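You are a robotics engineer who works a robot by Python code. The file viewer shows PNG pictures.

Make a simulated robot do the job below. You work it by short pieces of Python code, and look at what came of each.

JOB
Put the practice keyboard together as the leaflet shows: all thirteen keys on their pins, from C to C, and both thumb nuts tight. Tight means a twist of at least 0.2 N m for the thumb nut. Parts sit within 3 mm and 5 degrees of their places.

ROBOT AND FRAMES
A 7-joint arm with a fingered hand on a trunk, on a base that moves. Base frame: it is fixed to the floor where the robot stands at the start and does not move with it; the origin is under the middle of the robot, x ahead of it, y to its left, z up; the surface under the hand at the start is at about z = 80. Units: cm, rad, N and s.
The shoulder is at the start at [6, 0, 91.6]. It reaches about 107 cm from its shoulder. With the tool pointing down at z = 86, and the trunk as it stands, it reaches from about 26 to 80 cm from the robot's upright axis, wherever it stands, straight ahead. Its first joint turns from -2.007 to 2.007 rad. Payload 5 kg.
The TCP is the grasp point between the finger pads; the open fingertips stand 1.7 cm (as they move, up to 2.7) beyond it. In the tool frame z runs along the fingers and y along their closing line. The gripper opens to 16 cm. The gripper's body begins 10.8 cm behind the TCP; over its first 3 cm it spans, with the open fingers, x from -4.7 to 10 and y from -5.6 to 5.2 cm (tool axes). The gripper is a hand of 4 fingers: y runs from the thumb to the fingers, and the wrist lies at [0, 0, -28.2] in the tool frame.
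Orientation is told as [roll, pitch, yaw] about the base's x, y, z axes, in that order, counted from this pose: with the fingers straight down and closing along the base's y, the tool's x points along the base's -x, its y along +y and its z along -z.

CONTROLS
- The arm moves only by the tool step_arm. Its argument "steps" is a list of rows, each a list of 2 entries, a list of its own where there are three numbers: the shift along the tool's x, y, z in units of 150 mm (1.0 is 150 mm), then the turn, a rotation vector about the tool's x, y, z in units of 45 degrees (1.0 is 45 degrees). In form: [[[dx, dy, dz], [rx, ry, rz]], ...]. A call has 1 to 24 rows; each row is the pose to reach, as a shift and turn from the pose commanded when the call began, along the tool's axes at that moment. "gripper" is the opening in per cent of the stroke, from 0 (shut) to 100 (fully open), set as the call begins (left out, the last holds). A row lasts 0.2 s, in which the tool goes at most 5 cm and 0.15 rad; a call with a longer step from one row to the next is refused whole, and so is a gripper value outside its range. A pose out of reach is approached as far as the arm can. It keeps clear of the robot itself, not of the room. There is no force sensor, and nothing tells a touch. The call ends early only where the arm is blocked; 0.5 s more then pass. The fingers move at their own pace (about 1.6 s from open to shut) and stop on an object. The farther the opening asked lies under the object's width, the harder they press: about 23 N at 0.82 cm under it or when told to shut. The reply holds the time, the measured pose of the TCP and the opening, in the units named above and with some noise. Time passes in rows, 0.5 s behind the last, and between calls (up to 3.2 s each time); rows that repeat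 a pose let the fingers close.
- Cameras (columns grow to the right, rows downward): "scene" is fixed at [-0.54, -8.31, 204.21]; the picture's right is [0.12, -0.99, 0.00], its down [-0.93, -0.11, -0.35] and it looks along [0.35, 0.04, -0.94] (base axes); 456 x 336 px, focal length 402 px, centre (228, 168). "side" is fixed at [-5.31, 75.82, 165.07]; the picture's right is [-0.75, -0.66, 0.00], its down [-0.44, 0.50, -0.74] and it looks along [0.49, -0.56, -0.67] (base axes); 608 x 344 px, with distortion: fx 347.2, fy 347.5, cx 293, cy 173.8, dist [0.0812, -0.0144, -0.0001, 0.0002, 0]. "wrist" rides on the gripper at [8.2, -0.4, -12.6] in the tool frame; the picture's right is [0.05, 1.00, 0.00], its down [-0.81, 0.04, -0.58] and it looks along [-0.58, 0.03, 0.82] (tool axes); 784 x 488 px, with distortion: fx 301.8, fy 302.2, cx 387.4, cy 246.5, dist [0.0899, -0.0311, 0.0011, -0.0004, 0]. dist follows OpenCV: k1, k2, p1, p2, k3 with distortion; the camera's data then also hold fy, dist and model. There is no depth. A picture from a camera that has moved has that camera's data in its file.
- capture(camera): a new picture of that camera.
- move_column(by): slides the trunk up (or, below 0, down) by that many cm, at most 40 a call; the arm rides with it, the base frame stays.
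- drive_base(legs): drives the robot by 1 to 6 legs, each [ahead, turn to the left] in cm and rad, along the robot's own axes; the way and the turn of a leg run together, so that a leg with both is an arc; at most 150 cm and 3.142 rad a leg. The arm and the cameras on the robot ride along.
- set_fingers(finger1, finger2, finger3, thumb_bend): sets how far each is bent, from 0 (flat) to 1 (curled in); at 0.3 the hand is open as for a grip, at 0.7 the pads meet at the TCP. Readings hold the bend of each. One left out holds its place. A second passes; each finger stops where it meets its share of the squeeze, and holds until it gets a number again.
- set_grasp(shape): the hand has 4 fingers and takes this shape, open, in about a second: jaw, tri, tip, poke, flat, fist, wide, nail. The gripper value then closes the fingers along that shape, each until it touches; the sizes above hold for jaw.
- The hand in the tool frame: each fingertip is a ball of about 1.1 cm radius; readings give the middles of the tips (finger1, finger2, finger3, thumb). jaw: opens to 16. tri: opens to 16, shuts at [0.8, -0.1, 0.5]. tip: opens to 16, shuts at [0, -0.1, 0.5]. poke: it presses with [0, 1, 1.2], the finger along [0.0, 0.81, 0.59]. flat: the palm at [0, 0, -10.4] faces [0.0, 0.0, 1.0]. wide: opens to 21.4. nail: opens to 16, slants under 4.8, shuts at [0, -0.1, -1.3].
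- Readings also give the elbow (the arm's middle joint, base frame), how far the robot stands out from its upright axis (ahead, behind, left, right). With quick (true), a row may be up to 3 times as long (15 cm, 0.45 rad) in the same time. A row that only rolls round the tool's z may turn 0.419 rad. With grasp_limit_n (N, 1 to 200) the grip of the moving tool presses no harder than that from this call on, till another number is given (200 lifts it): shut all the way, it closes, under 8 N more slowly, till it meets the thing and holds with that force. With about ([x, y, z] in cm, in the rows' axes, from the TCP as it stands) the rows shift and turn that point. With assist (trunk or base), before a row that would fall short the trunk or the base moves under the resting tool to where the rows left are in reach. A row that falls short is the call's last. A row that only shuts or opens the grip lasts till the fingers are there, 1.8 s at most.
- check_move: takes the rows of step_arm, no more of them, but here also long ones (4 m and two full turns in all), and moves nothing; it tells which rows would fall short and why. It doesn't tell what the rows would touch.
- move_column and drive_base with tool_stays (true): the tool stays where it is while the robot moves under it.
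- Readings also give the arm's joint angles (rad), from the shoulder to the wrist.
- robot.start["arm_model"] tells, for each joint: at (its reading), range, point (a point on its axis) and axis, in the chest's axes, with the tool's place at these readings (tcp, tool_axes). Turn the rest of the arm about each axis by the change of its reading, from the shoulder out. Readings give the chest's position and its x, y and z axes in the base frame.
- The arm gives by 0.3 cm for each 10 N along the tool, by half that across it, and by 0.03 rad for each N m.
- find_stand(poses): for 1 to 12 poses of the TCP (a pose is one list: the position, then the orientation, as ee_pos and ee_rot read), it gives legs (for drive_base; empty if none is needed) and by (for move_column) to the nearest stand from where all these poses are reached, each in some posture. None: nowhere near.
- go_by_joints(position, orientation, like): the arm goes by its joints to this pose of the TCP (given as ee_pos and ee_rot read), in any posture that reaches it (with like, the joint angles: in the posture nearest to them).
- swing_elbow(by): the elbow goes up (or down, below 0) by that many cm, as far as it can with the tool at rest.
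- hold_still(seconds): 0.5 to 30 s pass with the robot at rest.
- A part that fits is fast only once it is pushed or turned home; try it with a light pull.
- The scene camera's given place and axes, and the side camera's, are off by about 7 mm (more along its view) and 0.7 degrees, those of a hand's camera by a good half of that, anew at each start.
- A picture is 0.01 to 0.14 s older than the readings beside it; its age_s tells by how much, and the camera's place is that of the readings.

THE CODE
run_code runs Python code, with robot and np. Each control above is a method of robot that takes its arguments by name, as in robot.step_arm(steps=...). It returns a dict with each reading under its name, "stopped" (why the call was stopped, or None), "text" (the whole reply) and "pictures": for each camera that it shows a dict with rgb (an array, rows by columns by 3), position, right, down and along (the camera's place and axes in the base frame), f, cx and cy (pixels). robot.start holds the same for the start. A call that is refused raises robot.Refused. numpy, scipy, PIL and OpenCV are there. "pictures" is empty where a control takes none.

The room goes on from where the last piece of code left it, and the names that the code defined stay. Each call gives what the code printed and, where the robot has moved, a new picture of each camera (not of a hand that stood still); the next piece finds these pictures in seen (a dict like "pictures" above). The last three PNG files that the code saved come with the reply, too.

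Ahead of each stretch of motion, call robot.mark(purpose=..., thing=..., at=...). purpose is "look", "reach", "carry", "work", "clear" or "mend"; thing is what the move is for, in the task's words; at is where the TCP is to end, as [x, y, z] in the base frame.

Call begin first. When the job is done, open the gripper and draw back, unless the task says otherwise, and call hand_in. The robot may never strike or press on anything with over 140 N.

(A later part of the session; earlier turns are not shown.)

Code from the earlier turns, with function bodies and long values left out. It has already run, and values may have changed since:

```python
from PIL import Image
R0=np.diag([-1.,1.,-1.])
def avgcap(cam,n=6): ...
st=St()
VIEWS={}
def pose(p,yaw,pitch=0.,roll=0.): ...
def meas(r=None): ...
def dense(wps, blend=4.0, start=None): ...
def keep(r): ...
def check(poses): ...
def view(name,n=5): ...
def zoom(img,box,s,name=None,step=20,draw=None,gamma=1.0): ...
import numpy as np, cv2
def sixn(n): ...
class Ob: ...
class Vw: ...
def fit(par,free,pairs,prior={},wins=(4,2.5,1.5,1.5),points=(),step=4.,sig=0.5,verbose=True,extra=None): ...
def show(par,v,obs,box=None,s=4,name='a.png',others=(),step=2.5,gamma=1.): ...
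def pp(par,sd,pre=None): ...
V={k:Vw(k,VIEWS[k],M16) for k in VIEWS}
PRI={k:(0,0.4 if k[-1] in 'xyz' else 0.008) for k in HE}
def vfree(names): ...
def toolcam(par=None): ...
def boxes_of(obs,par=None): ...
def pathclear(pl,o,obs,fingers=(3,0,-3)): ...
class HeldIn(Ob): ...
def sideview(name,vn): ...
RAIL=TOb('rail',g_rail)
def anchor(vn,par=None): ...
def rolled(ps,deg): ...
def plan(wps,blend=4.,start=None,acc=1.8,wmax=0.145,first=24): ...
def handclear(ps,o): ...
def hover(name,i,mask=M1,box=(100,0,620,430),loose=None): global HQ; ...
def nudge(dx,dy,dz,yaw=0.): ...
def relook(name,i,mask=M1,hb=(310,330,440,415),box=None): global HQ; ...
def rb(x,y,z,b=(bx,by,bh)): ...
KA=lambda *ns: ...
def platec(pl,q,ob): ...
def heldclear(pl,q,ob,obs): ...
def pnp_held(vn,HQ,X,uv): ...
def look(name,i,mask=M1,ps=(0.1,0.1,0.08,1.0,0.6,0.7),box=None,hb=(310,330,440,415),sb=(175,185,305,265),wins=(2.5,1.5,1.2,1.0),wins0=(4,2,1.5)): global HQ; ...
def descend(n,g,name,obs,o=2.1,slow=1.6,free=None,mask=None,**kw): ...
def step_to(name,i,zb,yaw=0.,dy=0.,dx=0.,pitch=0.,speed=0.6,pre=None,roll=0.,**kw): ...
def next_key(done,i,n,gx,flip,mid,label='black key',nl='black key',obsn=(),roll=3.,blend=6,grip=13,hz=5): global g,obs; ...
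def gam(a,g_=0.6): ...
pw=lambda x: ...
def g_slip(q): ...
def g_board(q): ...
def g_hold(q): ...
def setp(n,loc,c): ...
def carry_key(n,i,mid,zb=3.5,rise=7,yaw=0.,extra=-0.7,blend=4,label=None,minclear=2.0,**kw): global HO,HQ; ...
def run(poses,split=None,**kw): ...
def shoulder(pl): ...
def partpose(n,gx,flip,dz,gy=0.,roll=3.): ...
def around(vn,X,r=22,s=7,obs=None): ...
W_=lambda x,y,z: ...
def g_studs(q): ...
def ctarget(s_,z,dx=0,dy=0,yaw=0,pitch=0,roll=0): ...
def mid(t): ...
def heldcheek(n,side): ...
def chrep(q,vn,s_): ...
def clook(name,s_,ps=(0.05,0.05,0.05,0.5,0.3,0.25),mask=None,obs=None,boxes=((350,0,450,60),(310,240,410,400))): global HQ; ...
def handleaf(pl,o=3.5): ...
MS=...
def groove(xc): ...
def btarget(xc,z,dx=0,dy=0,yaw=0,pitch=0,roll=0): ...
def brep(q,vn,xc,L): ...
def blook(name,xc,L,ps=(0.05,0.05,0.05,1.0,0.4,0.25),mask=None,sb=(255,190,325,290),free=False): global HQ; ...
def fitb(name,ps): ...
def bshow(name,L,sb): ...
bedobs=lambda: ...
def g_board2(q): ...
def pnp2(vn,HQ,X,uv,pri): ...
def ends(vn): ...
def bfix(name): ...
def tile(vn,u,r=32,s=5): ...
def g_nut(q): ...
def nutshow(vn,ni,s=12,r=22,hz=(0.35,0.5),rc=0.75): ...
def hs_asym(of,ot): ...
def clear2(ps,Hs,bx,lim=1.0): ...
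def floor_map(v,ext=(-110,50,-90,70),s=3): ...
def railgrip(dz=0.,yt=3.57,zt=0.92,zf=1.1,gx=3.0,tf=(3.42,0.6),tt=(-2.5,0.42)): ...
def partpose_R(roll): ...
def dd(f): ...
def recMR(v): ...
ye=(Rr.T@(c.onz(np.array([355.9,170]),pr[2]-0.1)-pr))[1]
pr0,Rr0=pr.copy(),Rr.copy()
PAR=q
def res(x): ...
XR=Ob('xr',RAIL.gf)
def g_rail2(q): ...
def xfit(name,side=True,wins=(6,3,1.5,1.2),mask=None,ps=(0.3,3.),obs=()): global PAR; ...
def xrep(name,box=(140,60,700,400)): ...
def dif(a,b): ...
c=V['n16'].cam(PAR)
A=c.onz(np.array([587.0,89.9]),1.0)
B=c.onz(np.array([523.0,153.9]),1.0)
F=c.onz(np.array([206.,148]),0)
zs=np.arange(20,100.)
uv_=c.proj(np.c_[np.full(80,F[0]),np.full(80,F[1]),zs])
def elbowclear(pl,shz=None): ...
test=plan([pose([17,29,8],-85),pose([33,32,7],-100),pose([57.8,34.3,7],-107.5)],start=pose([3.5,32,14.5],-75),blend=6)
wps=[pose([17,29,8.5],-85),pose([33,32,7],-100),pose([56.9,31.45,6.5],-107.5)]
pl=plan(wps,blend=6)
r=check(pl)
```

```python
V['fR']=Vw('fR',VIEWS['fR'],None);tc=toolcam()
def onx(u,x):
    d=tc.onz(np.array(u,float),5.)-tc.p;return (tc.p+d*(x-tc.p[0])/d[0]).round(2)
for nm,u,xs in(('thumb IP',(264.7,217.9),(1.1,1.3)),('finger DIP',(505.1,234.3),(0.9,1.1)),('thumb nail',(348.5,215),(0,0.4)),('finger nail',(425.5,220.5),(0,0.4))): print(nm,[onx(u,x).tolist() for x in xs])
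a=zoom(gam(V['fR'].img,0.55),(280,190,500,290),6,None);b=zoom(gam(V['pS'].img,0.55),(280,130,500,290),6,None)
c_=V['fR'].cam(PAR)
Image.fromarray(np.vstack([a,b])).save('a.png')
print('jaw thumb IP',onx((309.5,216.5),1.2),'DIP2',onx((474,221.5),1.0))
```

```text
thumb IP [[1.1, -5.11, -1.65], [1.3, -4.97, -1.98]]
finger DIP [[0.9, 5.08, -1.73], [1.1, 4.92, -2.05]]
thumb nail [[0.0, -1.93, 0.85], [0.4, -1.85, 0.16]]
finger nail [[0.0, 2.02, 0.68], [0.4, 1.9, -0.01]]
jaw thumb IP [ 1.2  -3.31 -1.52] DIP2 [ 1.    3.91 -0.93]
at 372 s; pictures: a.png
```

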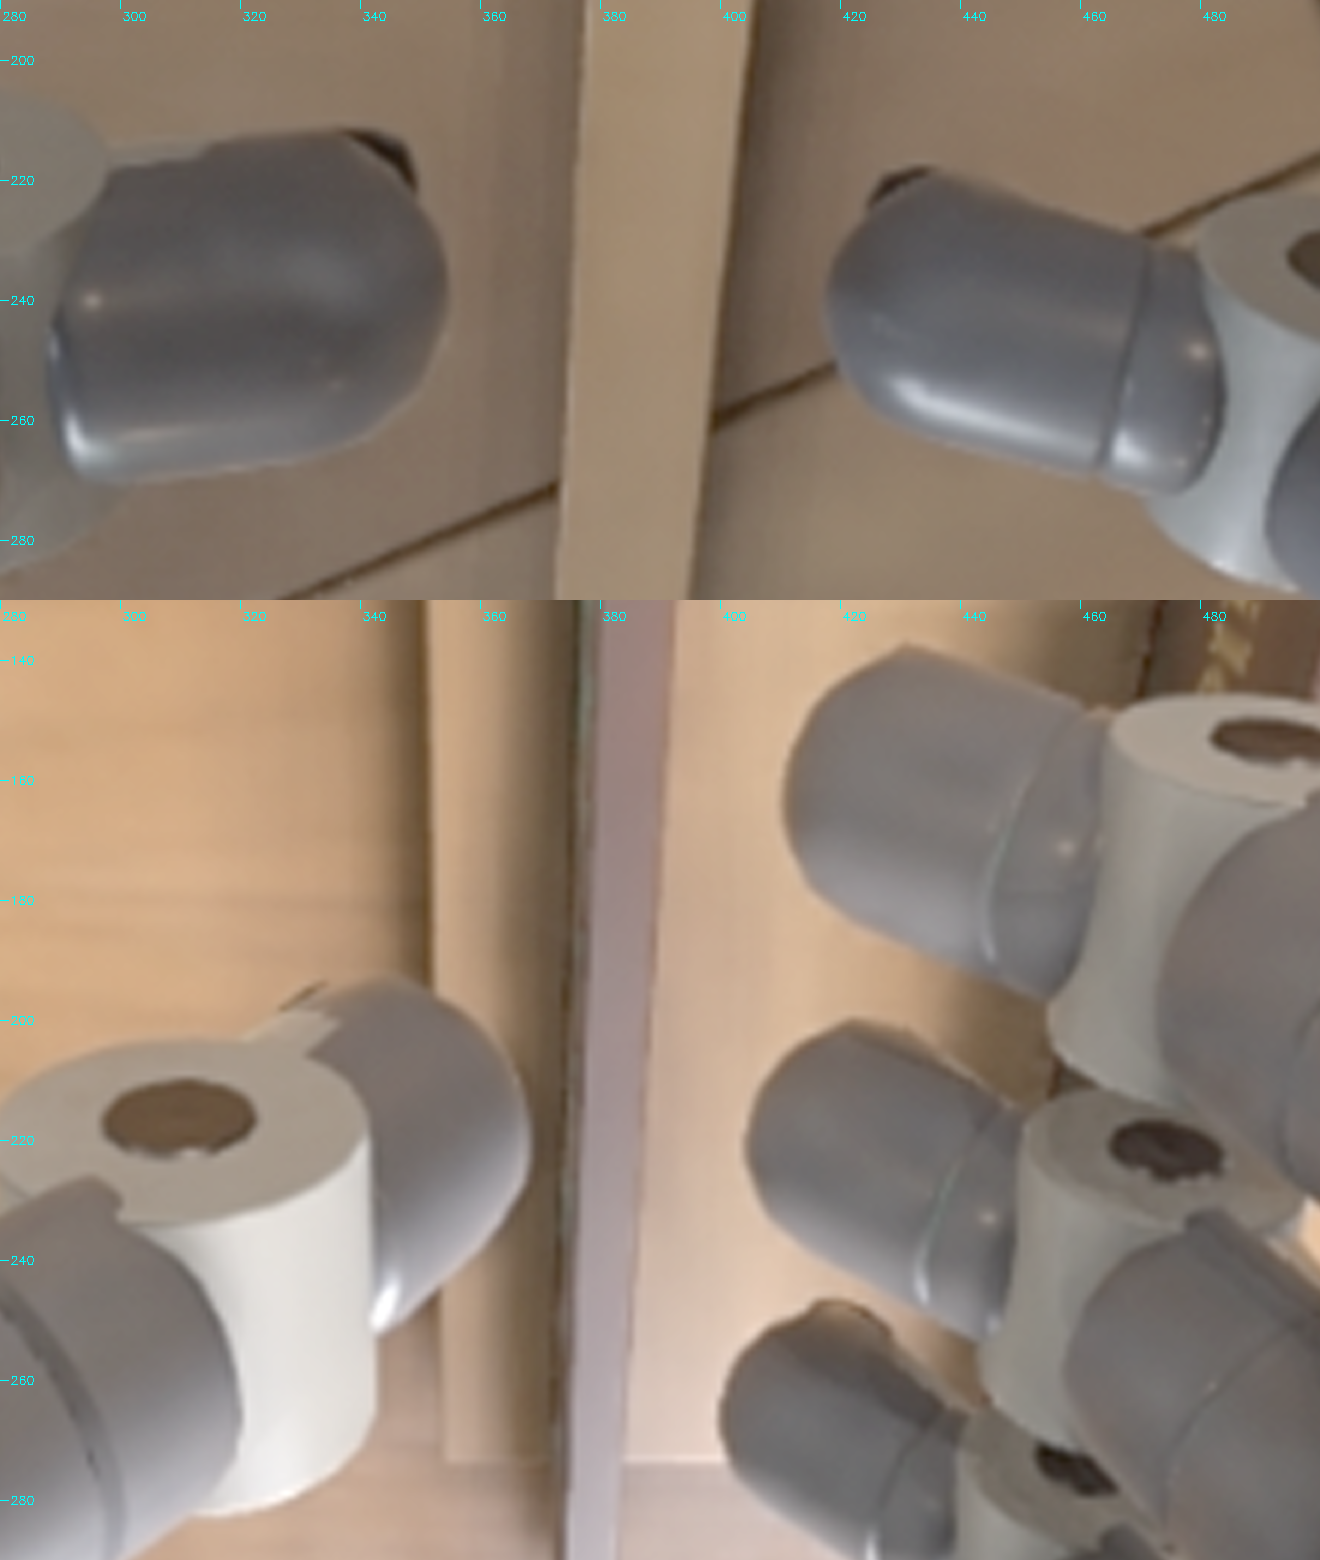

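```python
import inspect
Image.fromarray(cv2.resize(VIEWS['fR']['rgb'].astype(np.uint8),None,fx=1.6,fy=1.6,interpolation=cv2.INTER_CUBIC)).save('a.png')
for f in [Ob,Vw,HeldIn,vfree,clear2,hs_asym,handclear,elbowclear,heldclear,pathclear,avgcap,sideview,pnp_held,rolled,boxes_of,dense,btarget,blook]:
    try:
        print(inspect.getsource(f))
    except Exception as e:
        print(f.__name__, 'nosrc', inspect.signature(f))
print({k:v for k,v in PAR.items() if k.startswith('xr.') or k.startswith('rail') or k.startswith('he.')})
print(RAIL.name, RAIL.__dict__)
```

```text
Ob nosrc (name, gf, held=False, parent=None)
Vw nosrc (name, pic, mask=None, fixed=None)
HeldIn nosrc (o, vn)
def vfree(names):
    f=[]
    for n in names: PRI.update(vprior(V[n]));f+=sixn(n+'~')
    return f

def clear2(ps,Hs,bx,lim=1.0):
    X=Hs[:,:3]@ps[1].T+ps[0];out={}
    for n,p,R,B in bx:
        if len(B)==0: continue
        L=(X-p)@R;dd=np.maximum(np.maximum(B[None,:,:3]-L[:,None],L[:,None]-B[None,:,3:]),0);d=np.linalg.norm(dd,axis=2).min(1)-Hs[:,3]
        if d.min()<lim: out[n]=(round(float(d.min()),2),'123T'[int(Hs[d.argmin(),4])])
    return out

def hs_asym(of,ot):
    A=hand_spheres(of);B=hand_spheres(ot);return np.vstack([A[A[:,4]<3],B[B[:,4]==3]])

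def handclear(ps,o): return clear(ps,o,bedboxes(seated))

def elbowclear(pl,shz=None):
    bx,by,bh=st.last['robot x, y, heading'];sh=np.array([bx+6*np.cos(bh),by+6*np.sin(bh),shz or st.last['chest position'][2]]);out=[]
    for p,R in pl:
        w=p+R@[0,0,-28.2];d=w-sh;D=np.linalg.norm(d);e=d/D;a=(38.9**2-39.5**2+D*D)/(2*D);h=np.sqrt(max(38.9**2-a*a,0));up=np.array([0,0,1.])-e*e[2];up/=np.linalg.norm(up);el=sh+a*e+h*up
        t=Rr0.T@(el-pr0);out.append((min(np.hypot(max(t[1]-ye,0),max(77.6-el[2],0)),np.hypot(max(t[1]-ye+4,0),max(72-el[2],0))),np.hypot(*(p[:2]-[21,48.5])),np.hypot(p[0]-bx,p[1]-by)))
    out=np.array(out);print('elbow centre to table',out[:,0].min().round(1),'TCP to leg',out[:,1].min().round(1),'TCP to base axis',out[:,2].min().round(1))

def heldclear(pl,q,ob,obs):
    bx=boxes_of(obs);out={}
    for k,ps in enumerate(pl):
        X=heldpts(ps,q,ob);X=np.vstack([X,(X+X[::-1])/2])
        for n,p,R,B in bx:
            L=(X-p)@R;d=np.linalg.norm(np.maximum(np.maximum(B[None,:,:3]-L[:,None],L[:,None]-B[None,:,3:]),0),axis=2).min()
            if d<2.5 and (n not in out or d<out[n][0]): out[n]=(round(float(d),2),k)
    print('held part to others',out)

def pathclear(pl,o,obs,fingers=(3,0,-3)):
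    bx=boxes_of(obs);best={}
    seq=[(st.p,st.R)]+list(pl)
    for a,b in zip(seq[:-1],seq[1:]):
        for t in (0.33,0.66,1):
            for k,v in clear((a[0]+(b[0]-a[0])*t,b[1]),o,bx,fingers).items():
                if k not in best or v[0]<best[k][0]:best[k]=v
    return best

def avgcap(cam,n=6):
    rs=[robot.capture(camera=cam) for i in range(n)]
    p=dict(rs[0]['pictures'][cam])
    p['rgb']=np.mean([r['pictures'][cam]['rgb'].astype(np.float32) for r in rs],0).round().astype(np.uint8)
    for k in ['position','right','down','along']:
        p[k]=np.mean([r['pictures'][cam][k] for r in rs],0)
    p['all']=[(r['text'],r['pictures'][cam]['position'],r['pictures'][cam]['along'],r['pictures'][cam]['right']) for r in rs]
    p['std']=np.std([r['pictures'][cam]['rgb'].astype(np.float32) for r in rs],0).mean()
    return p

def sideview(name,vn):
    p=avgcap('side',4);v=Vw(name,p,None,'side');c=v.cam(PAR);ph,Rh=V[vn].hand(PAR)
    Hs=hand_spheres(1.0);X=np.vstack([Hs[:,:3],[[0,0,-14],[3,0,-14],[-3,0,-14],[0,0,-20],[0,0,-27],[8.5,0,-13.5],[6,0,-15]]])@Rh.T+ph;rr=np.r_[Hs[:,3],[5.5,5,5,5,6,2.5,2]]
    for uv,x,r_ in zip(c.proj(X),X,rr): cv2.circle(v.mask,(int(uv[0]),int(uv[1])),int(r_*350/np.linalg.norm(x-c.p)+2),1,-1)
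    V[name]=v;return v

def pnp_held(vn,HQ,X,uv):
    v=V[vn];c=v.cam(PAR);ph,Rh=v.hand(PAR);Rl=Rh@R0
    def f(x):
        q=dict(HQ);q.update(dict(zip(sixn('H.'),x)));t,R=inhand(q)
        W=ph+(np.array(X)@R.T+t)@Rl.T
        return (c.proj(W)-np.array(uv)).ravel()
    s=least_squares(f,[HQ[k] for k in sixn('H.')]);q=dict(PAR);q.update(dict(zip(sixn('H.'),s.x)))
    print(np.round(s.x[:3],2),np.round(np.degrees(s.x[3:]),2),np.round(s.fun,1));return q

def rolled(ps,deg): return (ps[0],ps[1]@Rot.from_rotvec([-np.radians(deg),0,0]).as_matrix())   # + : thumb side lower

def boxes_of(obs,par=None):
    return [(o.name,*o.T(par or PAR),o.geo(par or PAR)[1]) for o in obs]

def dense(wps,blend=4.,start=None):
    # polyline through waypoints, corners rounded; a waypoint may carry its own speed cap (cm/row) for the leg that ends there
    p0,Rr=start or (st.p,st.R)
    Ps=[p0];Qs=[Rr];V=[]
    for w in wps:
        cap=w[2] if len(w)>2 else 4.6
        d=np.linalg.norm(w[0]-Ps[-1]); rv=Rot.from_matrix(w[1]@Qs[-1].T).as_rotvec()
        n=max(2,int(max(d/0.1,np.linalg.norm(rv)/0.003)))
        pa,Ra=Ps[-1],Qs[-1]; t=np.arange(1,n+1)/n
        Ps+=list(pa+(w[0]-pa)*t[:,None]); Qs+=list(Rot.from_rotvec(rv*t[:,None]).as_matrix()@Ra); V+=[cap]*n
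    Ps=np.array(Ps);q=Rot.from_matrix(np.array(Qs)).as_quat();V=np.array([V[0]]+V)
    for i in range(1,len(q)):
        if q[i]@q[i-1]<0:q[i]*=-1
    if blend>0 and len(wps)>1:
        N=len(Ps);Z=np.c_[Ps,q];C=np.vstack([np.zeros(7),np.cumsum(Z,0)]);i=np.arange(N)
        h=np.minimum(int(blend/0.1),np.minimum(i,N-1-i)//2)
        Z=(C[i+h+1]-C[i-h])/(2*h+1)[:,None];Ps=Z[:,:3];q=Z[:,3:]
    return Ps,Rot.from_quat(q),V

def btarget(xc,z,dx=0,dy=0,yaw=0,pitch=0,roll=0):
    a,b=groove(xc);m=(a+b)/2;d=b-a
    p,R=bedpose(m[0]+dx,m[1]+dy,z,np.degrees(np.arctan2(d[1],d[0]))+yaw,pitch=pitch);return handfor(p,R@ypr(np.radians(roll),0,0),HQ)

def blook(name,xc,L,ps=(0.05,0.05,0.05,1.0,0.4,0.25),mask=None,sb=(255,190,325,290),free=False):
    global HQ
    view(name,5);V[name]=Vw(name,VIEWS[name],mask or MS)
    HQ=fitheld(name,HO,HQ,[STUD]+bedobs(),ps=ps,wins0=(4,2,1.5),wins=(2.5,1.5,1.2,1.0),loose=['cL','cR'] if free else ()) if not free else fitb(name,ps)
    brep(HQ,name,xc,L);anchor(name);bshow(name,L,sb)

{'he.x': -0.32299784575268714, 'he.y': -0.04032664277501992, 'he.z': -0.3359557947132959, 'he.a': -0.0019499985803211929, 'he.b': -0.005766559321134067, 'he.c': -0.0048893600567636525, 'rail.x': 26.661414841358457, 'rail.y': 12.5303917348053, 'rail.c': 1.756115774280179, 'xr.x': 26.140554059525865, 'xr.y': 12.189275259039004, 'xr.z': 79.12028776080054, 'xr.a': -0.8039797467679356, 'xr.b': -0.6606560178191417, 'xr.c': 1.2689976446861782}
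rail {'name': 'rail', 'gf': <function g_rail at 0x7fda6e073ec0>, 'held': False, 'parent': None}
at 372 s; pictures: a.png
```

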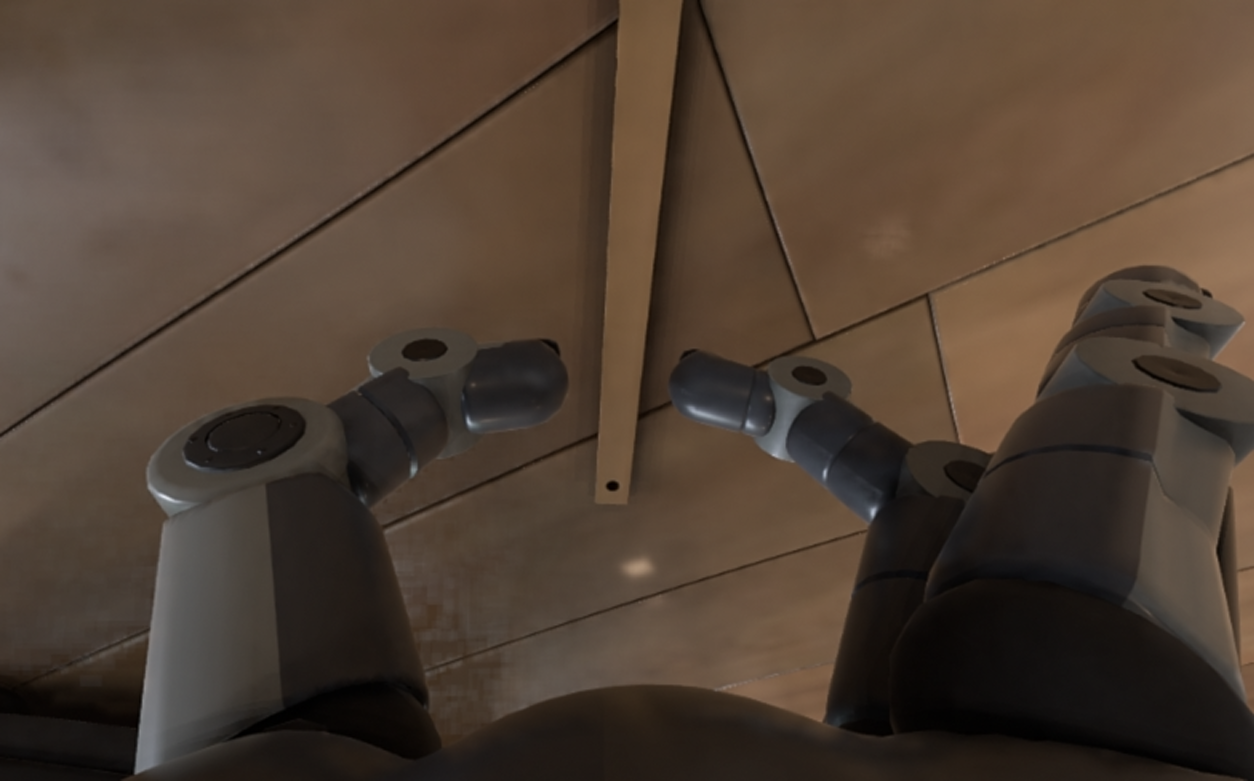

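View /tmp/a.png

```text
The path /tmp/a.png does not exist. Please provide a valid path.
```

```python
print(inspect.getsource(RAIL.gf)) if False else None
E,B=RAIL.geo(PAR)[:2]; print(B)
v=V['fR']
m=np.zeros((488,784),np.uint8)
cv2.fillPoly(m,[np.array([[80,488],[85,280],[225,200],[358,205],[358,275],[270,330],[275,450],[400,422],[515,445],[540,330],[415,260],[415,212],[540,215],[600,270],[670,160],[784,160],[784,488]])],1)
v.mask=m
PAR.update({'xr.x':56.9,'xr.y':31.45,'xr.z':0.0,'xr.a':0.,'xr.b':0.,'xr.c':np.radians(72.5)})
pri={'xr.x':(56.9,2),'xr.y':(31.45,2),'xr.z':(0,0.3),'xr.a':(0,0.005),'xr.b':(0,0.005),'xr.c':(np.radians(72.5),0.1)}
print(XR.T(PAR,v), RAIL.T(PAR,v))
show(PAR,v,[XR],(330,0,480,340),3,'a.png')
print([ (l['time'],l['opening']) for l in st.log[-25:]])
```

```text
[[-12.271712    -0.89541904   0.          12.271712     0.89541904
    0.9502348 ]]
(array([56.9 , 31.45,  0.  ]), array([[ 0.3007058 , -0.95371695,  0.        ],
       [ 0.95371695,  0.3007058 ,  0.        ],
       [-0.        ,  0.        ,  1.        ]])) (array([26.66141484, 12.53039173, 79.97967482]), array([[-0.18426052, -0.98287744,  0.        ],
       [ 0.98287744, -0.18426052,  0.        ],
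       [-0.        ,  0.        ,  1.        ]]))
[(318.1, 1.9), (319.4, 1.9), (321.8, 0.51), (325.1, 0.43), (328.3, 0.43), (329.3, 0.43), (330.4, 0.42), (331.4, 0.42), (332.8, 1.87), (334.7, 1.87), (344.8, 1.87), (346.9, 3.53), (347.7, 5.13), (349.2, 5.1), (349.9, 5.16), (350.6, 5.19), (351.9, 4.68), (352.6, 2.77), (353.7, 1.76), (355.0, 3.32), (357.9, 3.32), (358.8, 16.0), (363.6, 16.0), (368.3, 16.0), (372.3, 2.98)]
at 372 s; pictures: a.png
```

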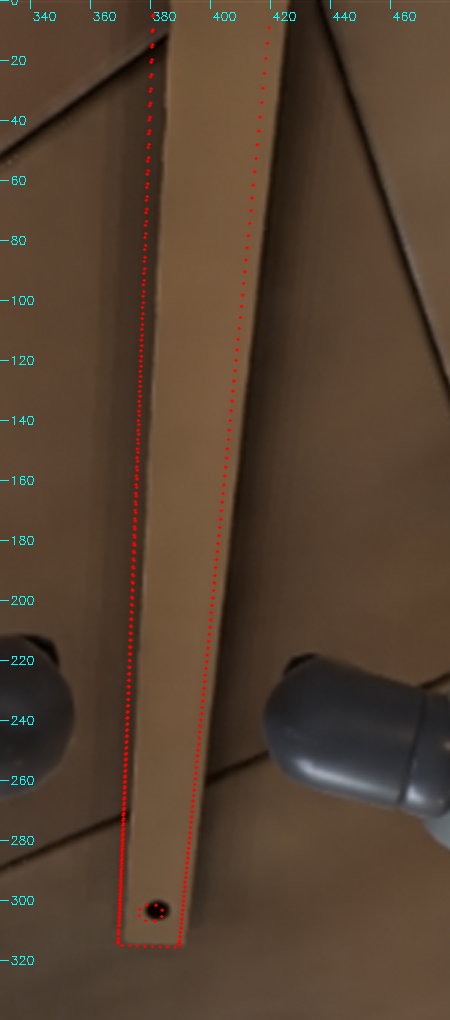

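```python
PAR['xr.x']+=0.27;PAR['xr.y']-=0.08
PAR,sd=fit(PAR,sixn('xr.'),[(v,[XR],[])],{**PRI,**pri},wins=(4,2.5,1.5),step=2.5)
pp(PAR,sd,'xr.')
show(PAR,v,[XR],(330,0,480,340),3,'a.png')
print(v.hand(PAR))
for l in st.log[-26:]:
    print(l['time'],l['ee_pos'],l['ee_rot'],l['opening'],l.get('shape'),l['bend'],l['fingertips'])
```

```text
fR/xr n=367 med 0.10 in0.5 0.99;
xr.x=57.167(0.020) xr.y=31.544(0.064) xr.z=0.047(0.043) xr.a=0.017(0.243) xr.b=0.057(0.232) xr.c=72.300(0.024)
(array([56.85139973, 31.82722739,  6.41203952]), array([[ 2.96406813e-01,  9.55061489e-01,  7.43563502e-04],
       [ 9.55061777e-01, -2.96406670e-01, -2.98258622e-04],
       [-6.44581424e-05,  7.98554967e-04, -9.99999679e-01]]))
314.9 [59.53, -5.15, 94.92] [0.068, 0.001, -2.038] 1.9 jaw [0.66, 0.66, 0.66, 0.65] [[2.93, 1.93, 0.55], [0.01, 1.92, 0.69], [-3.0, 1.89, 0.54], [0.01, -2.21, 0.47]]
318.1 [65.18, -57.12, 88.99] [0.069, 0.005, -2.881] 1.9 jaw [0.66, 0.66, 0.66, 0.65] [[2.93, 1.93, 0.55], [0.01, 1.92, 0.69], [-3.0, 1.89, 0.54], [0.01, -2.21, 0.47]]
319.4 [65.03, -57.22, 84.56] [0.067, -0.003, -2.879] 1.9 jaw [0.66, 0.66, 0.66, 0.65] [[2.93, 1.93, 0.55], [0.01, 1.92, 0.69], [-3.0, 1.89, 0.54], [0.01, -2.21, 0.47]]
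321.8 [65.11, -56.75, 89.67] [0.067, -0.001, -2.879] 0.51 jaw [0.7, 0.7, 0.7, 0.69] [[3.01, 1.21, 0.63], [0.0, 1.08, 0.53], [-3.05, 1.11, 0.61], [-0.01, -1.42, 0.32]]
325.1 [59.03, -3.73, 96.84] [0.07, 0.001, -2.025] 0.43 jaw [0.7, 0.7, 0.7, 0.69] [[3.01, 1.21, 0.63], [0.0, 1.08, 0.53], [-2.97, 0.99, 0.53], [-0.01, -1.42, 0.32]]
328.3 [44.6, 39.9, 93.08] [0.135, -0.003, -1.01] 0.43 jaw [0.7, 0.7, 0.7, 0.69] [[3.01, 1.21, 0.63], [0.0, 1.08, 0.53], [-2.97, 0.99, 0.53], [-0.01, -1.42, 0.32]]
329.3 [44.75, 40.11, 92.06] [0.107, -0.006, -0.988] 0.43 jaw [0.7, 0.7, 0.7, 0.69] [[3.01, 1.21, 0.63], [0.0, 1.08, 0.53], [-2.97, 0.99, 0.53], [-0.01, -1.42, 0.32]]
330.4 [44.8, 40.0, 90.63] [0.106, -0.009, -0.985] 0.42 jaw [0.69, 0.7, 0.7, 0.69] [[3.01, 1.21, 0.63], [0.0, 1.08, 0.53], [-2.97, 0.99, 0.53], [-0.01, -1.42, 0.32]]
331.4 [44.84, 40.08, 89.38] [0.114, -0.011, -0.984] 0.42 jaw [0.69, 0.7, 0.7, 0.69] [[3.01, 1.21, 0.63], [0.0, 1.08, 0.53], [-2.97, 0.99, 0.53], [-0.01, -1.42, 0.32]]
332.8 [44.86, 40.09, 89.38] [0.114, -0.012, -0.984] 1.87 jaw [0.65, 0.65, 0.65, 0.65] [[2.97, 2.02, 0.65], [0.02, 1.99, 0.58], [-3.02, 2.03, 0.63], [-0.04, -2.19, 0.43]]
334.7 [37.08, 27.85, 95.86] [0.073, 0.004, -1.216] 1.87 jaw [0.65, 0.65, 0.65, 0.65] [[2.97, 2.02, 0.65], [-0.02, 1.97, 0.72], [-3.02, 2.03, 0.63], [-0.04, -2.19, 0.43]]
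344.8 [37.12, 27.99, 95.98] [0.066, 0.004, -1.216] 1.87 jaw [0.65, 0.65, 0.65, 0.65] [[2.97, 2.02, 0.65], [-0.02, 1.97, 0.72], [-3.02, 2.03, 0.63], [-0.04, -2.19, 0.43]]
346.9 [26.79, 15.48, 84.99] [0.061, 0.0, -1.311] 3.53 jaw [0.61, 0.61, 0.61, 0.61] [[3.1, 2.77, 0.66], [0.01, 2.81, 0.74], [-2.91, 2.81, 0.58], [0.02, -3.04, 0.41]]
347.7 [26.79, 15.51, 85.01] [0.061, -0.001, -1.311] 5.13 fingers [0.58, 0.58, 0.58, 0.64] [[3.02, 3.35, 0.61], [0.0, 3.47, 0.71], [-2.99, 3.49, 0.58], [-0.02, -2.49, 0.39]]
349.2 [26.52, 15.65, 81.6] [0.075, -0.002, -1.315] 5.1 fingers [0.58, 0.58, 0.58, 0.64] [[3.02, 3.35, 0.61], [0.0, 3.54, 0.6], [-2.99, 3.49, 0.58], [-0.02, -2.49, 0.39]]
349.9 [26.56, 15.66, 81.56] [0.079, 0.005, -1.314] 5.16 fingers [0.58, 0.58, 0.58, 0.64] [[3.01, 3.51, 0.63], [-0.04, 3.41, 0.66], [-3.03, 3.52, 0.57], [-0.02, -2.49, 0.39]]
350.6 [26.52, 15.66, 81.57] [0.075, 0.0, -1.313] 5.19 fingers [0.58, 0.58, 0.59, 0.64] [[3.01, 3.51, 0.63], [-0.03, 3.52, 0.62], [-2.99, 3.32, 0.58], [-0.02, -2.49, 0.39]]
351.9 [26.48, 15.74, 81.68] [0.077, 0.004, -1.313] 4.68 fingers [0.61, 0.6, 0.71, 0.64] [[2.93, 2.75, 0.68], [-0.04, 3.0, 0.72], [-2.96, 0.88, 0.27], [-0.02, -2.49, 0.39]]
352.6 [26.11, 15.57, 81.74] [0.07, 0.001, -1.313] 2.77 jaw [0.6, 0.59, 0.71, 0.63] [[3.04, 2.96, 0.7], [-0.01, 3.1, 0.78], [-3.0, 0.98, 0.43], [0.05, -2.72, 0.42]]
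353.7 [25.68, 15.37, 81.73] [0.064, 0.0, -1.316] 1.76 jaw [0.7, 0.69, 0.72, 0.66] [[2.97, 1.15, 0.31], [0.02, 1.48, 0.3], [-2.98, 0.65, 0.31], [0.03, -1.77, 0.19]]
355.0 [26.08, 15.55, 81.69] [0.07, 0.001, -1.313] 3.32 fingers [0.63, 0.71, 0.74, 0.7] [[2.99, 2.53, 0.53], [0.01, 0.88, 0.51], [-2.97, 0.12, 0.07], [0.0, -1.27, 0.41]]
357.9 [3.48, 32.17, 86.52] [0.002, -0.002, -1.315] 3.32 fingers [0.63, 0.71, 0.74, 0.7] [[2.96, 2.36, 0.55], [0.01, 0.88, 0.51], [-2.97, 0.12, 0.07], [0.0, -1.26, 0.47]]
358.8 [3.49, 32.19, 86.51] [0.0, -0.001, -1.315] 16.0 nail [0.09, 0.31, 0.1, 0.32] [[3.02, 11.58, -0.68], [-0.06, 8.75, 0.71], [-3.0, 11.59, -0.76], [0.02, -8.53, 0.76]]
363.6 [3.39, 32.05, 50.6] [0.003, 0.0, -1.316] 16.0 nail [0.01, 0.3, 0.01, 0.29] [[2.95, 12.41, -1.54], [0.03, 8.99, 0.63], [-3.01, 12.41, -1.4], [0.05, -9.24, 0.35]]
368.3 [3.49, 32.08, 14.53] [0.003, 0.0, -1.316] 16.0 nail [0.01, 0.3, 0.01, 0.29] [[2.95, 12.41, -1.54], [0.03, 8.99, 0.63], [-3.01, 12.41, -1.4], [0.05, -9.24, 0.35]]
372.3 [56.85, 31.84, 6.33] [0.001, 0.0, -1.872] 2.98 nail [0.01, 0.68, 0.01, 0.54] [[2.99, 12.47, -1.43], [-0.02, 2.52, -1.23], [-3.01, 12.41, -1.4], [0.0, -2.65, -1.43]]
at 372 s; pictures: a.png
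```

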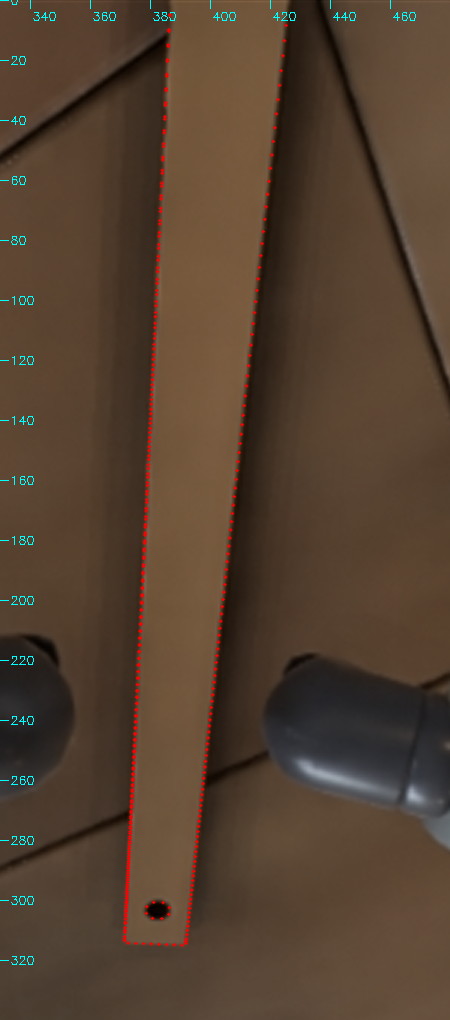

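```python
anchor('fR')
pr_,Rr_=XR.T(PAR,v); GX=3.0
gp=pr_+Rr_@[GX,0,0]; gyaw=np.degrees(PAR['xr.c'])-180
robot.mark(purpose='mend',thing='stop rail',at=[float(gp[0]),float(gp[1]),1.85])
r=robot.set_grasp(shape='jaw');keep(r)
pl=plan([(*pose([gp[0],gp[1],5.0],gyaw),1.2),(*pose([gp[0],gp[1],3.3],gyaw),0.6)],blend=1.0)
print(len(pl))
elbowclear(pl)
r=run(pl,gripper=16)
print(r['fingertips'],r['opening'])
view('fR2',6);V['fR2']=Vw('fR2',VIEWS['fR2'],MS)
Image.fromarray(cv2.resize(VIEWS['fR2']['rgb'],None,fx=1.6,fy=1.6,interpolation=cv2.INTER_CUBIC)).save('a.png')
print(V['fR2'].hand(PAR))
```

```text
anchor shift [-0.049  0.377 -0.088] rot [-0.02 -0.04  0.26]
6
elbow centre to table 16.1 TCP to leg 39.6 TCP to base axis 74.2
t 374.9 pos [57.98, 34.4, 3.46] rpy [ 6.0000e-02 -6.0000e-02 -1.0766e+02] open 6.35 stop None | err [-0.1  -0.    0.16] [-0.07 -0.04  0.04] q [0.168, 1.126, -0.049, 1.107, -0.232, 1.066, 0.656]
[[2.96, 3.56, 0.69], [-0.06, 3.51, 0.65], [-3.02, 3.42, 0.6], [0.04, -5.17, 0.38]] 6.35
(array([58.04467566, 34.32207687,  3.42272817]), array([[ 3.03467695e-01,  9.52841707e-01,  1.97061669e-04],
       [ 9.52841499e-01, -3.03467472e-01, -7.56401142e-04],
       [-6.60928750e-04,  4.17311847e-04, -9.99999695e-01]]))
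at 376 s; pictures: scene, wrist, side, a.png
```

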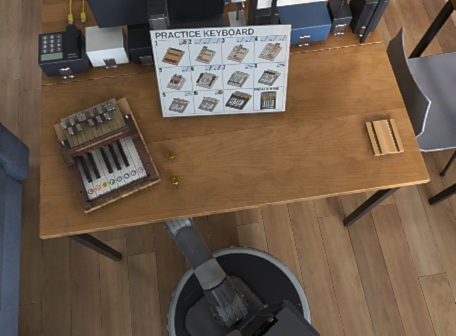

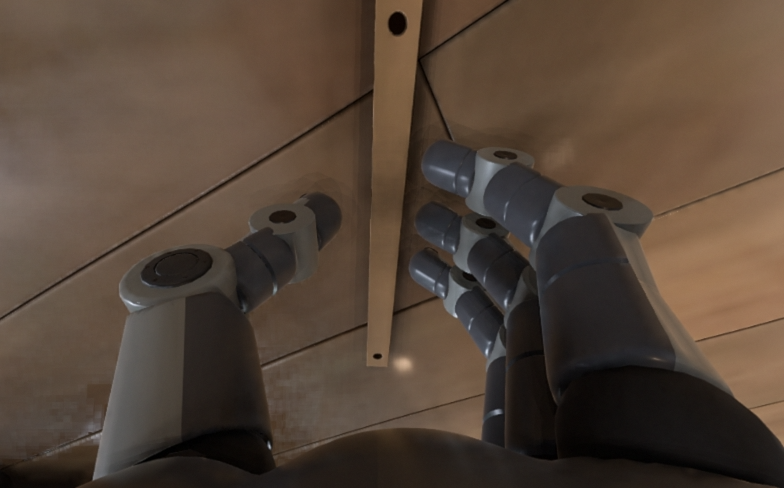

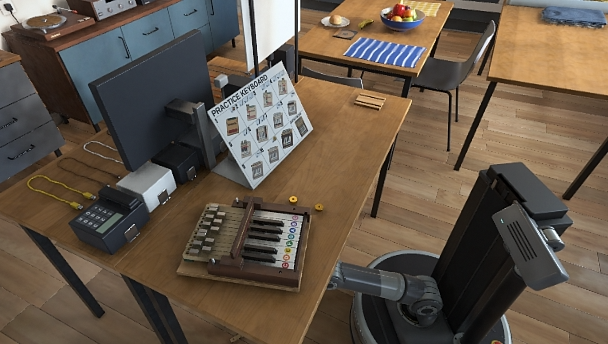

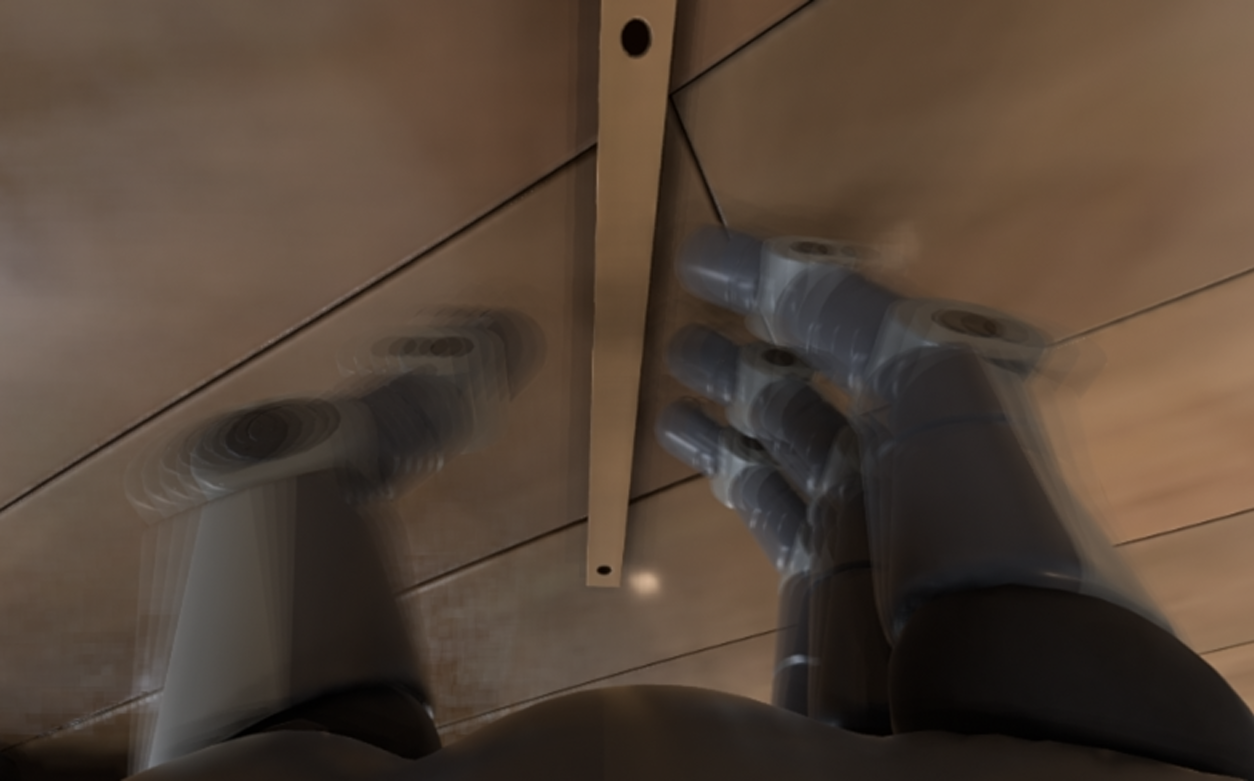

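```python
view('fR3',8);
m=np.zeros((488,784),np.uint8)
cv2.fillPoly(m,[np.array([[80,488],[110,270],[260,190],[368,185],[368,245],[290,330],[285,440],[400,422],[480,430],[470,345],[396,285],[404,200],[412,135],[560,135],[700,200],[784,400],[784,488]])],1)
V['fR3']=Vw('fR3',VIEWS['fR3'],m);v=V['fR3']
PAR,sd=fit(PAR,sixn('xr.'),[(v,[XR],[])],{**PRI,**pri},wins=(4,2.5,1.5),step=2.0)
pp(PAR,sd,'xr.')
show(PAR,v,[XR],(310,0,480,380),3,'a.png')
print(v.hand(PAR)); print(VIEWS['fR3']['all'][-1][0])
```

```text
Traceback (most recent call last):
  File "code236", line 4, in <module>
    V['fR3']=Vw('fR3',VIEWS['fR3'],m);v=V['fR3']
             ~~^^^^^^^^^^^^^^^^^^^^^^
ValueError: The truth value of an array with more than one element is ambiguous. Use a.any() or a.all()
at 376 s; pictures: none, as the robot has not moved
```

```python
print(type(MS), MS)
V['fR3']=Vw('fR3',VIEWS['fR3'],MS);v=V['fR3'];v.mask=m
PAR,sd=fit(PAR,sixn('xr.'),[(v,[XR],[])],{**PRI,**pri},wins=(4,2.5,1.5),step=2.0)
pp(PAR,sd,'xr.')
show(PAR,v,[XR],(310,0,480,380),3,'a.png')
print(v.hand(PAR)); print(VIEWS['fR3']['all'][-1][0])
```

```text
<class 'list'> [[(105, 488), (165, 305), (161, 275), (190, 246), (262, 236), (283, 226), (287, 206), (330, 196), (350, 190), (372, 196), (379, 212), (378, 232), (356, 256), (354, 275), (305, 297), (283, 315), (284, 440), (284, 488)], [(465, 488), (466, 360), (420, 300), (392, 282), (389, 250), (393, 240), (392, 222), (395, 200), (420, 194), (397, 178), (397, 145), (420, 133), (455, 142), (490, 142), (508, 155), (510, 168), (540, 180), (590, 183), (620, 205), (616, 245), (730, 385), (784, 415), (784, 488)], [(265, 470), (330, 433), (390, 423), (450, 428), (515, 448), (515, 488), (265, 488)]]
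  fR3/xr n=362 med 0.11 in0.5 0.94;
xr.x=57.129(0.005) xr.y=31.379(0.004) xr.z=0.099(0.020) xr.a=-0.007(0.283) xr.b=-0.039(0.105) xr.c=72.384(0.015)
(array([58.04388968, 34.32205681,  3.42439959]), array([[ 3.03472871e-01,  9.52840057e-01,  2.08179574e-04],
       [ 9.52839850e-01, -3.03472639e-01, -7.60570931e-04],
       [-6.61525645e-04,  4.29174438e-04, -9.99999689e-01]]))
taken
at 376 s; pictures: a.png
```

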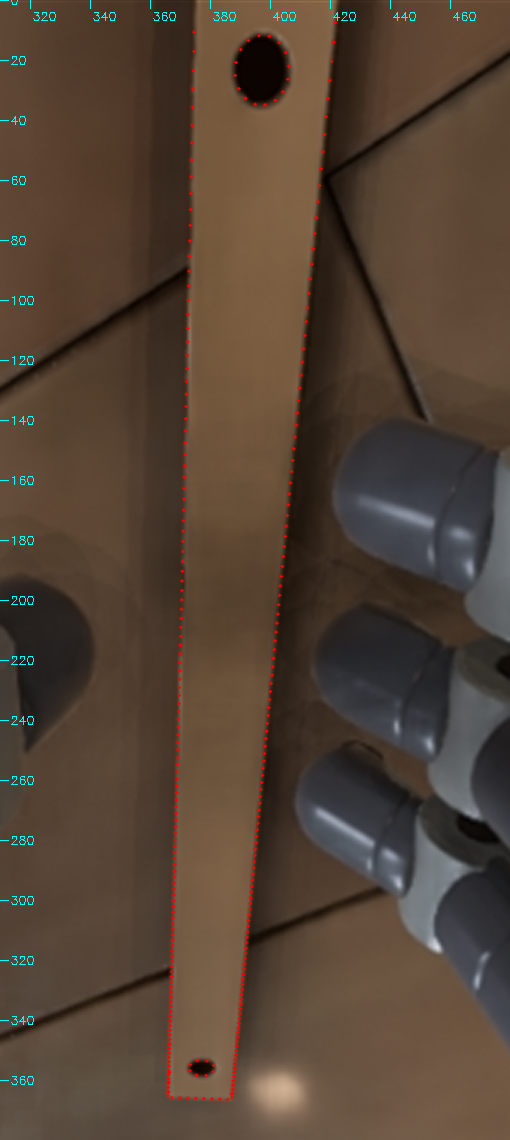

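```python
anchor('fR3')
pr_,Rr_=XR.T(PAR,v); gp=pr_+Rr_@[GX,0,0]; gyaw=np.degrees(PAR['xr.c'])-180; fz=pr_[2]
ps=pose([gp[0],gp[1],fz+1.92],gyaw)
pl=plan([(*ps,0.5)],blend=0)+[ps]
r=run(pl)
print(r['fingertips'],r['opening'],r['bend'])
view('fR4',8);V['fR4']=Vw('fR4',VIEWS['fR4'],MS);v=V['fR4']
q=dict(PAR);q,sd=fit(q,sixn('xr.'),[(v,[XR],[])],{**PRI,**pri},wins=(4,2.5,1.5),step=2.0);pp(q,sd,'xr.')
ph,Rh=v.hand(q);pk,Rk=XR.T(q,v);print('rail in tool',Rh.T@(pk-ph),'hand',ph)
show(q,v,[XR],(310,0,480,400),3,'a.png')
```

```text
anchor shift [-0.035 -0.08   0.124] rot [-0.04 -0.01  0.03]
t 376.7 pos [58.12, 34.14, 1.82] rpy [ 6.0000e-02 -6.0000e-02 -1.0766e+02] open 2.59 stop None | err [ 0.08 -0.1  -0.2 ] [-0.07 -0.04 -0.04] q [0.169, 1.148, -0.047, 1.1, -0.225, 1.045, 0.661]
[[3.05, 2.26, 0.59], [0.04, 2.28, 0.57], [-2.97, 2.33, 0.62], [-0.02, -2.51, 0.37]] 2.59 [0.64, 0.64, 0.64, 0.64]
  fR4/xr n=295 med 0.11 in0.5 0.96;
xr.x=57.212(0.005) xr.y=31.359(0.004) xr.z=-0.066(0.018) xr.a=0.016(0.282) xr.b=-0.008(0.094) xr.c=72.415(0.014)
rail in tool [-3.00548809 -0.01531023  1.9443071 ] hand [58.1365274  34.21935729  1.87748468]
at 377 s; pictures: scene, wrist, side, a.png
```

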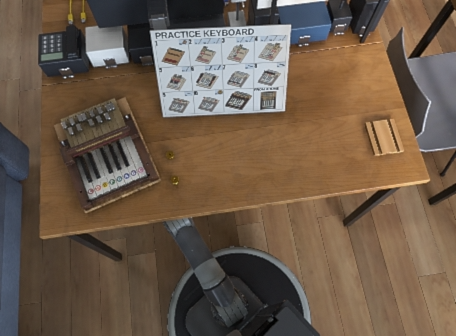

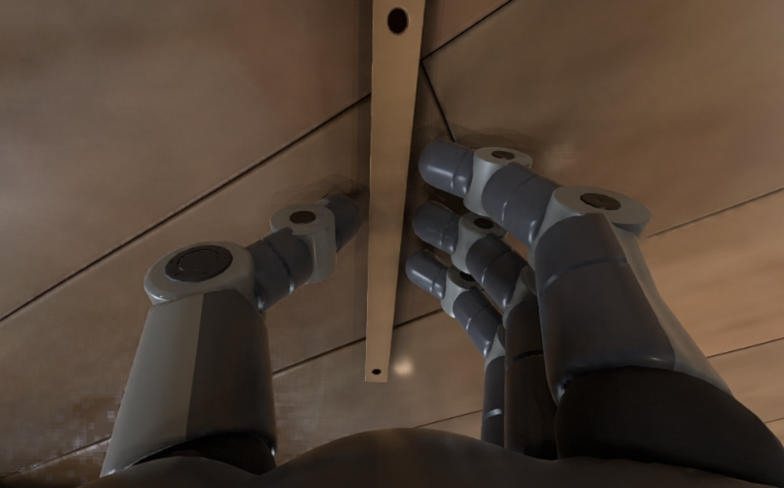

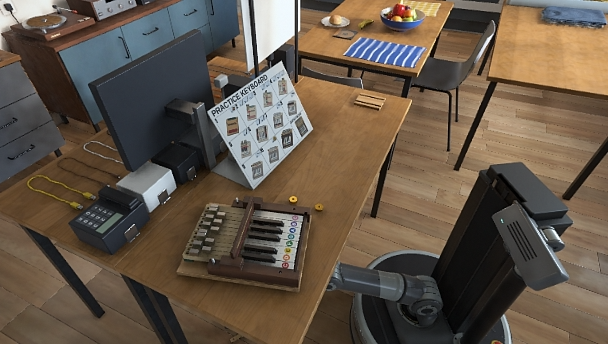

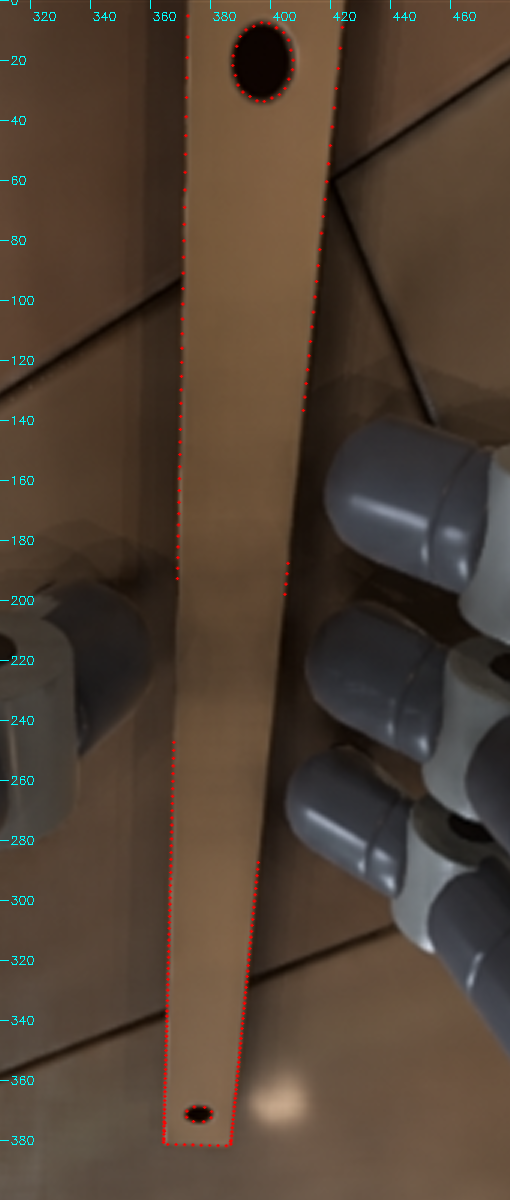

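```python
ps=(st.p+[0,0,-0.09],st.R)
r=run([ps,ps])
view('fR5',6);V['fR5']=Vw('fR5',VIEWS['fR5'],MS);v=V['fR5']
q=dict(PAR);q,sd=fit(q,sixn('xr.'),[(v,[XR],[])],{**PRI,**pri},wins=(4,2.5,1.5),step=2.0,verbose=False)
ph,Rh=v.hand(q);pk,Rk=XR.T(q,v);t=Rh.T@(pk-ph);print('rail in tool',t,'hand',ph,r['fingertips'])
if 1.80<t[2]<1.92:
    r=run([ps],gripper=0,grasp_limit_n=5)
    print(r['fingertips'],r['opening'],r['bend']);print(r['text'])
```

```text
t 377.2 pos [58.12, 34.13, 1.82] rpy [ 6.0000e-02 -6.0000e-02 -1.0766e+02] open 2.59 stop None | err [ 0.08 -0.11 -0.11] [-0.07 -0.04 -0.04] q [0.169, 1.148, -0.047, 1.1, -0.225, 1.045, 0.661]
rail in tool [-2.97531906 -0.01219172  1.90526373] hand [58.13678424 34.20946044  1.87737539] [[3.05, 2.26, 0.59], [0.04, 2.28, 0.57], [-2.97, 2.33, 0.62], [-0.02, -2.51, 0.37]]
t 378.3 pos [58.15, 34.14, 1.81] rpy [ 6.0000e-02 -6.0000e-02 -1.0766e+02] open 1.44 stop None | err [ 0.11 -0.1  -0.12] [-0.07 -0.04 -0.04] q [0.171, 1.15, -0.047, 1.098, -0.225, 1.045, 0.661]
[[3.04, 1.68, 0.69], [-0.04, 1.58, 0.62], [-2.99, 1.83, 0.59], [0.0, -1.94, 0.44]] 1.44 [0.67, 0.67, 0.67, 0.66]
time: 378.3
ee_pos: [58.15, 34.14, 1.81]
ee_rot: [0.001, -0.001, -1.879]
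opening: 1.44
shape: jaw
bend: [0.67, 0.67, 0.67, 0.66]
fingertips: [[3.04, 1.68, 0.69], [-0.04, 1.58, 0.62], [-2.99, 1.83, 0.59], [0.0, -1.94, 0.44]]
joint angles: [0.171, 1.15, -0.047, 1.098, -0.225, 1.045, 0.661]
elbow: [31.35, 14.5, 51.63]
joints allow a turn about the tool's z of: [2.967, -4.014]
trunk travel left (down, up): [-0.3, 98.7]
robot x, y, heading: [-1.05, -13.28, 0.857]
stands out: [84.7, 30.2, 34.5, 34.5]
chest position: [-0.96, -13.35, 39.47]
chest axes: [[0.654, 0.7565, 0.0], [-0.7565, 0.654, 0.0], [0.0, 0.0, 1.0]]
at 378 s; pictures: scene, wrist, side
```

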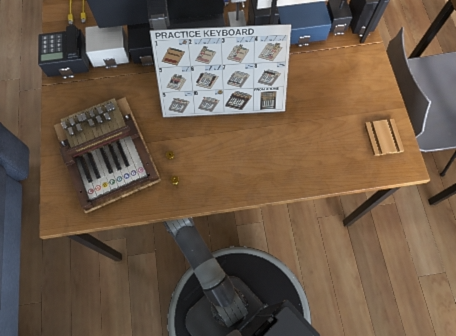

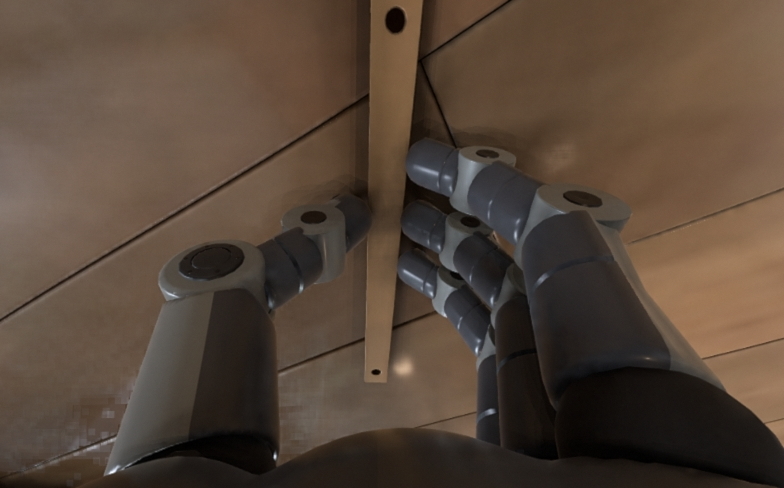

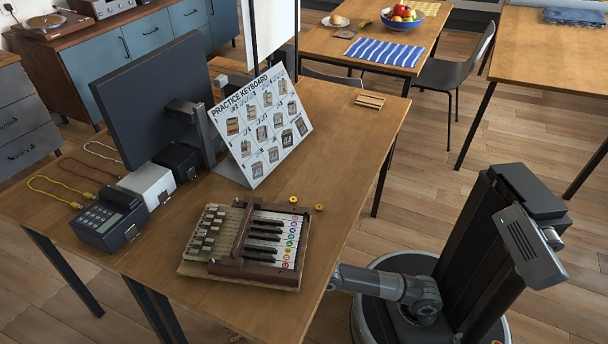

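```python
robot.mark(purpose='carry',thing='stop rail',at=[50.8,40.2,88.5])
pl=plan([(st.p+[0,0,3.2],st.R,0.8)],blend=0)
r=run(pl)
print(r['fingertips'],r['opening'],r['bend'])
view('fR6',6);V['fR6']=Vw('fR6',VIEWS['fR6'],MS);v=V['fR6']
HO=Ob('H',RAIL.gf,held=True)
ph,Rh=V['fR5'].hand(q);pk,Rk=XR.T(q,V['fR5']);Rl=Rh@R0
t=Rl.T@(pk-ph);Rh_=Rl.T@Rk;print(t,Rh_)
```

```text
t 379.8 pos [58.02, 34.17, 4.94] rpy [ 6.0000e-02 -6.0000e-02 -1.0766e+02] open 0.0 stop None | err [-0.02 -0.07 -0.19] [-0.07 -0.04 -0.04] q [0.168, 1.094, -0.054, 1.121, -0.234, 1.084, 0.646]
[[3.01, 0.72, 0.57], [-0.04, 0.85, 0.67], [-3.02, 0.82, 0.62], [-0.03, -1.07, 0.45]] 0.0 [0.71, 0.7, 0.71, 0.7]
[ 2.97531906 -0.01219172 -1.90526373] [[-9.99999572e-01  8.98278337e-04 -2.23108552e-04]
 [-8.98373756e-04 -9.99999505e-01  4.27949338e-04]
 [-2.22724024e-04  4.28149590e-04  9.99999884e-01]]
at 380 s; pictures: scene, wrist, side
```

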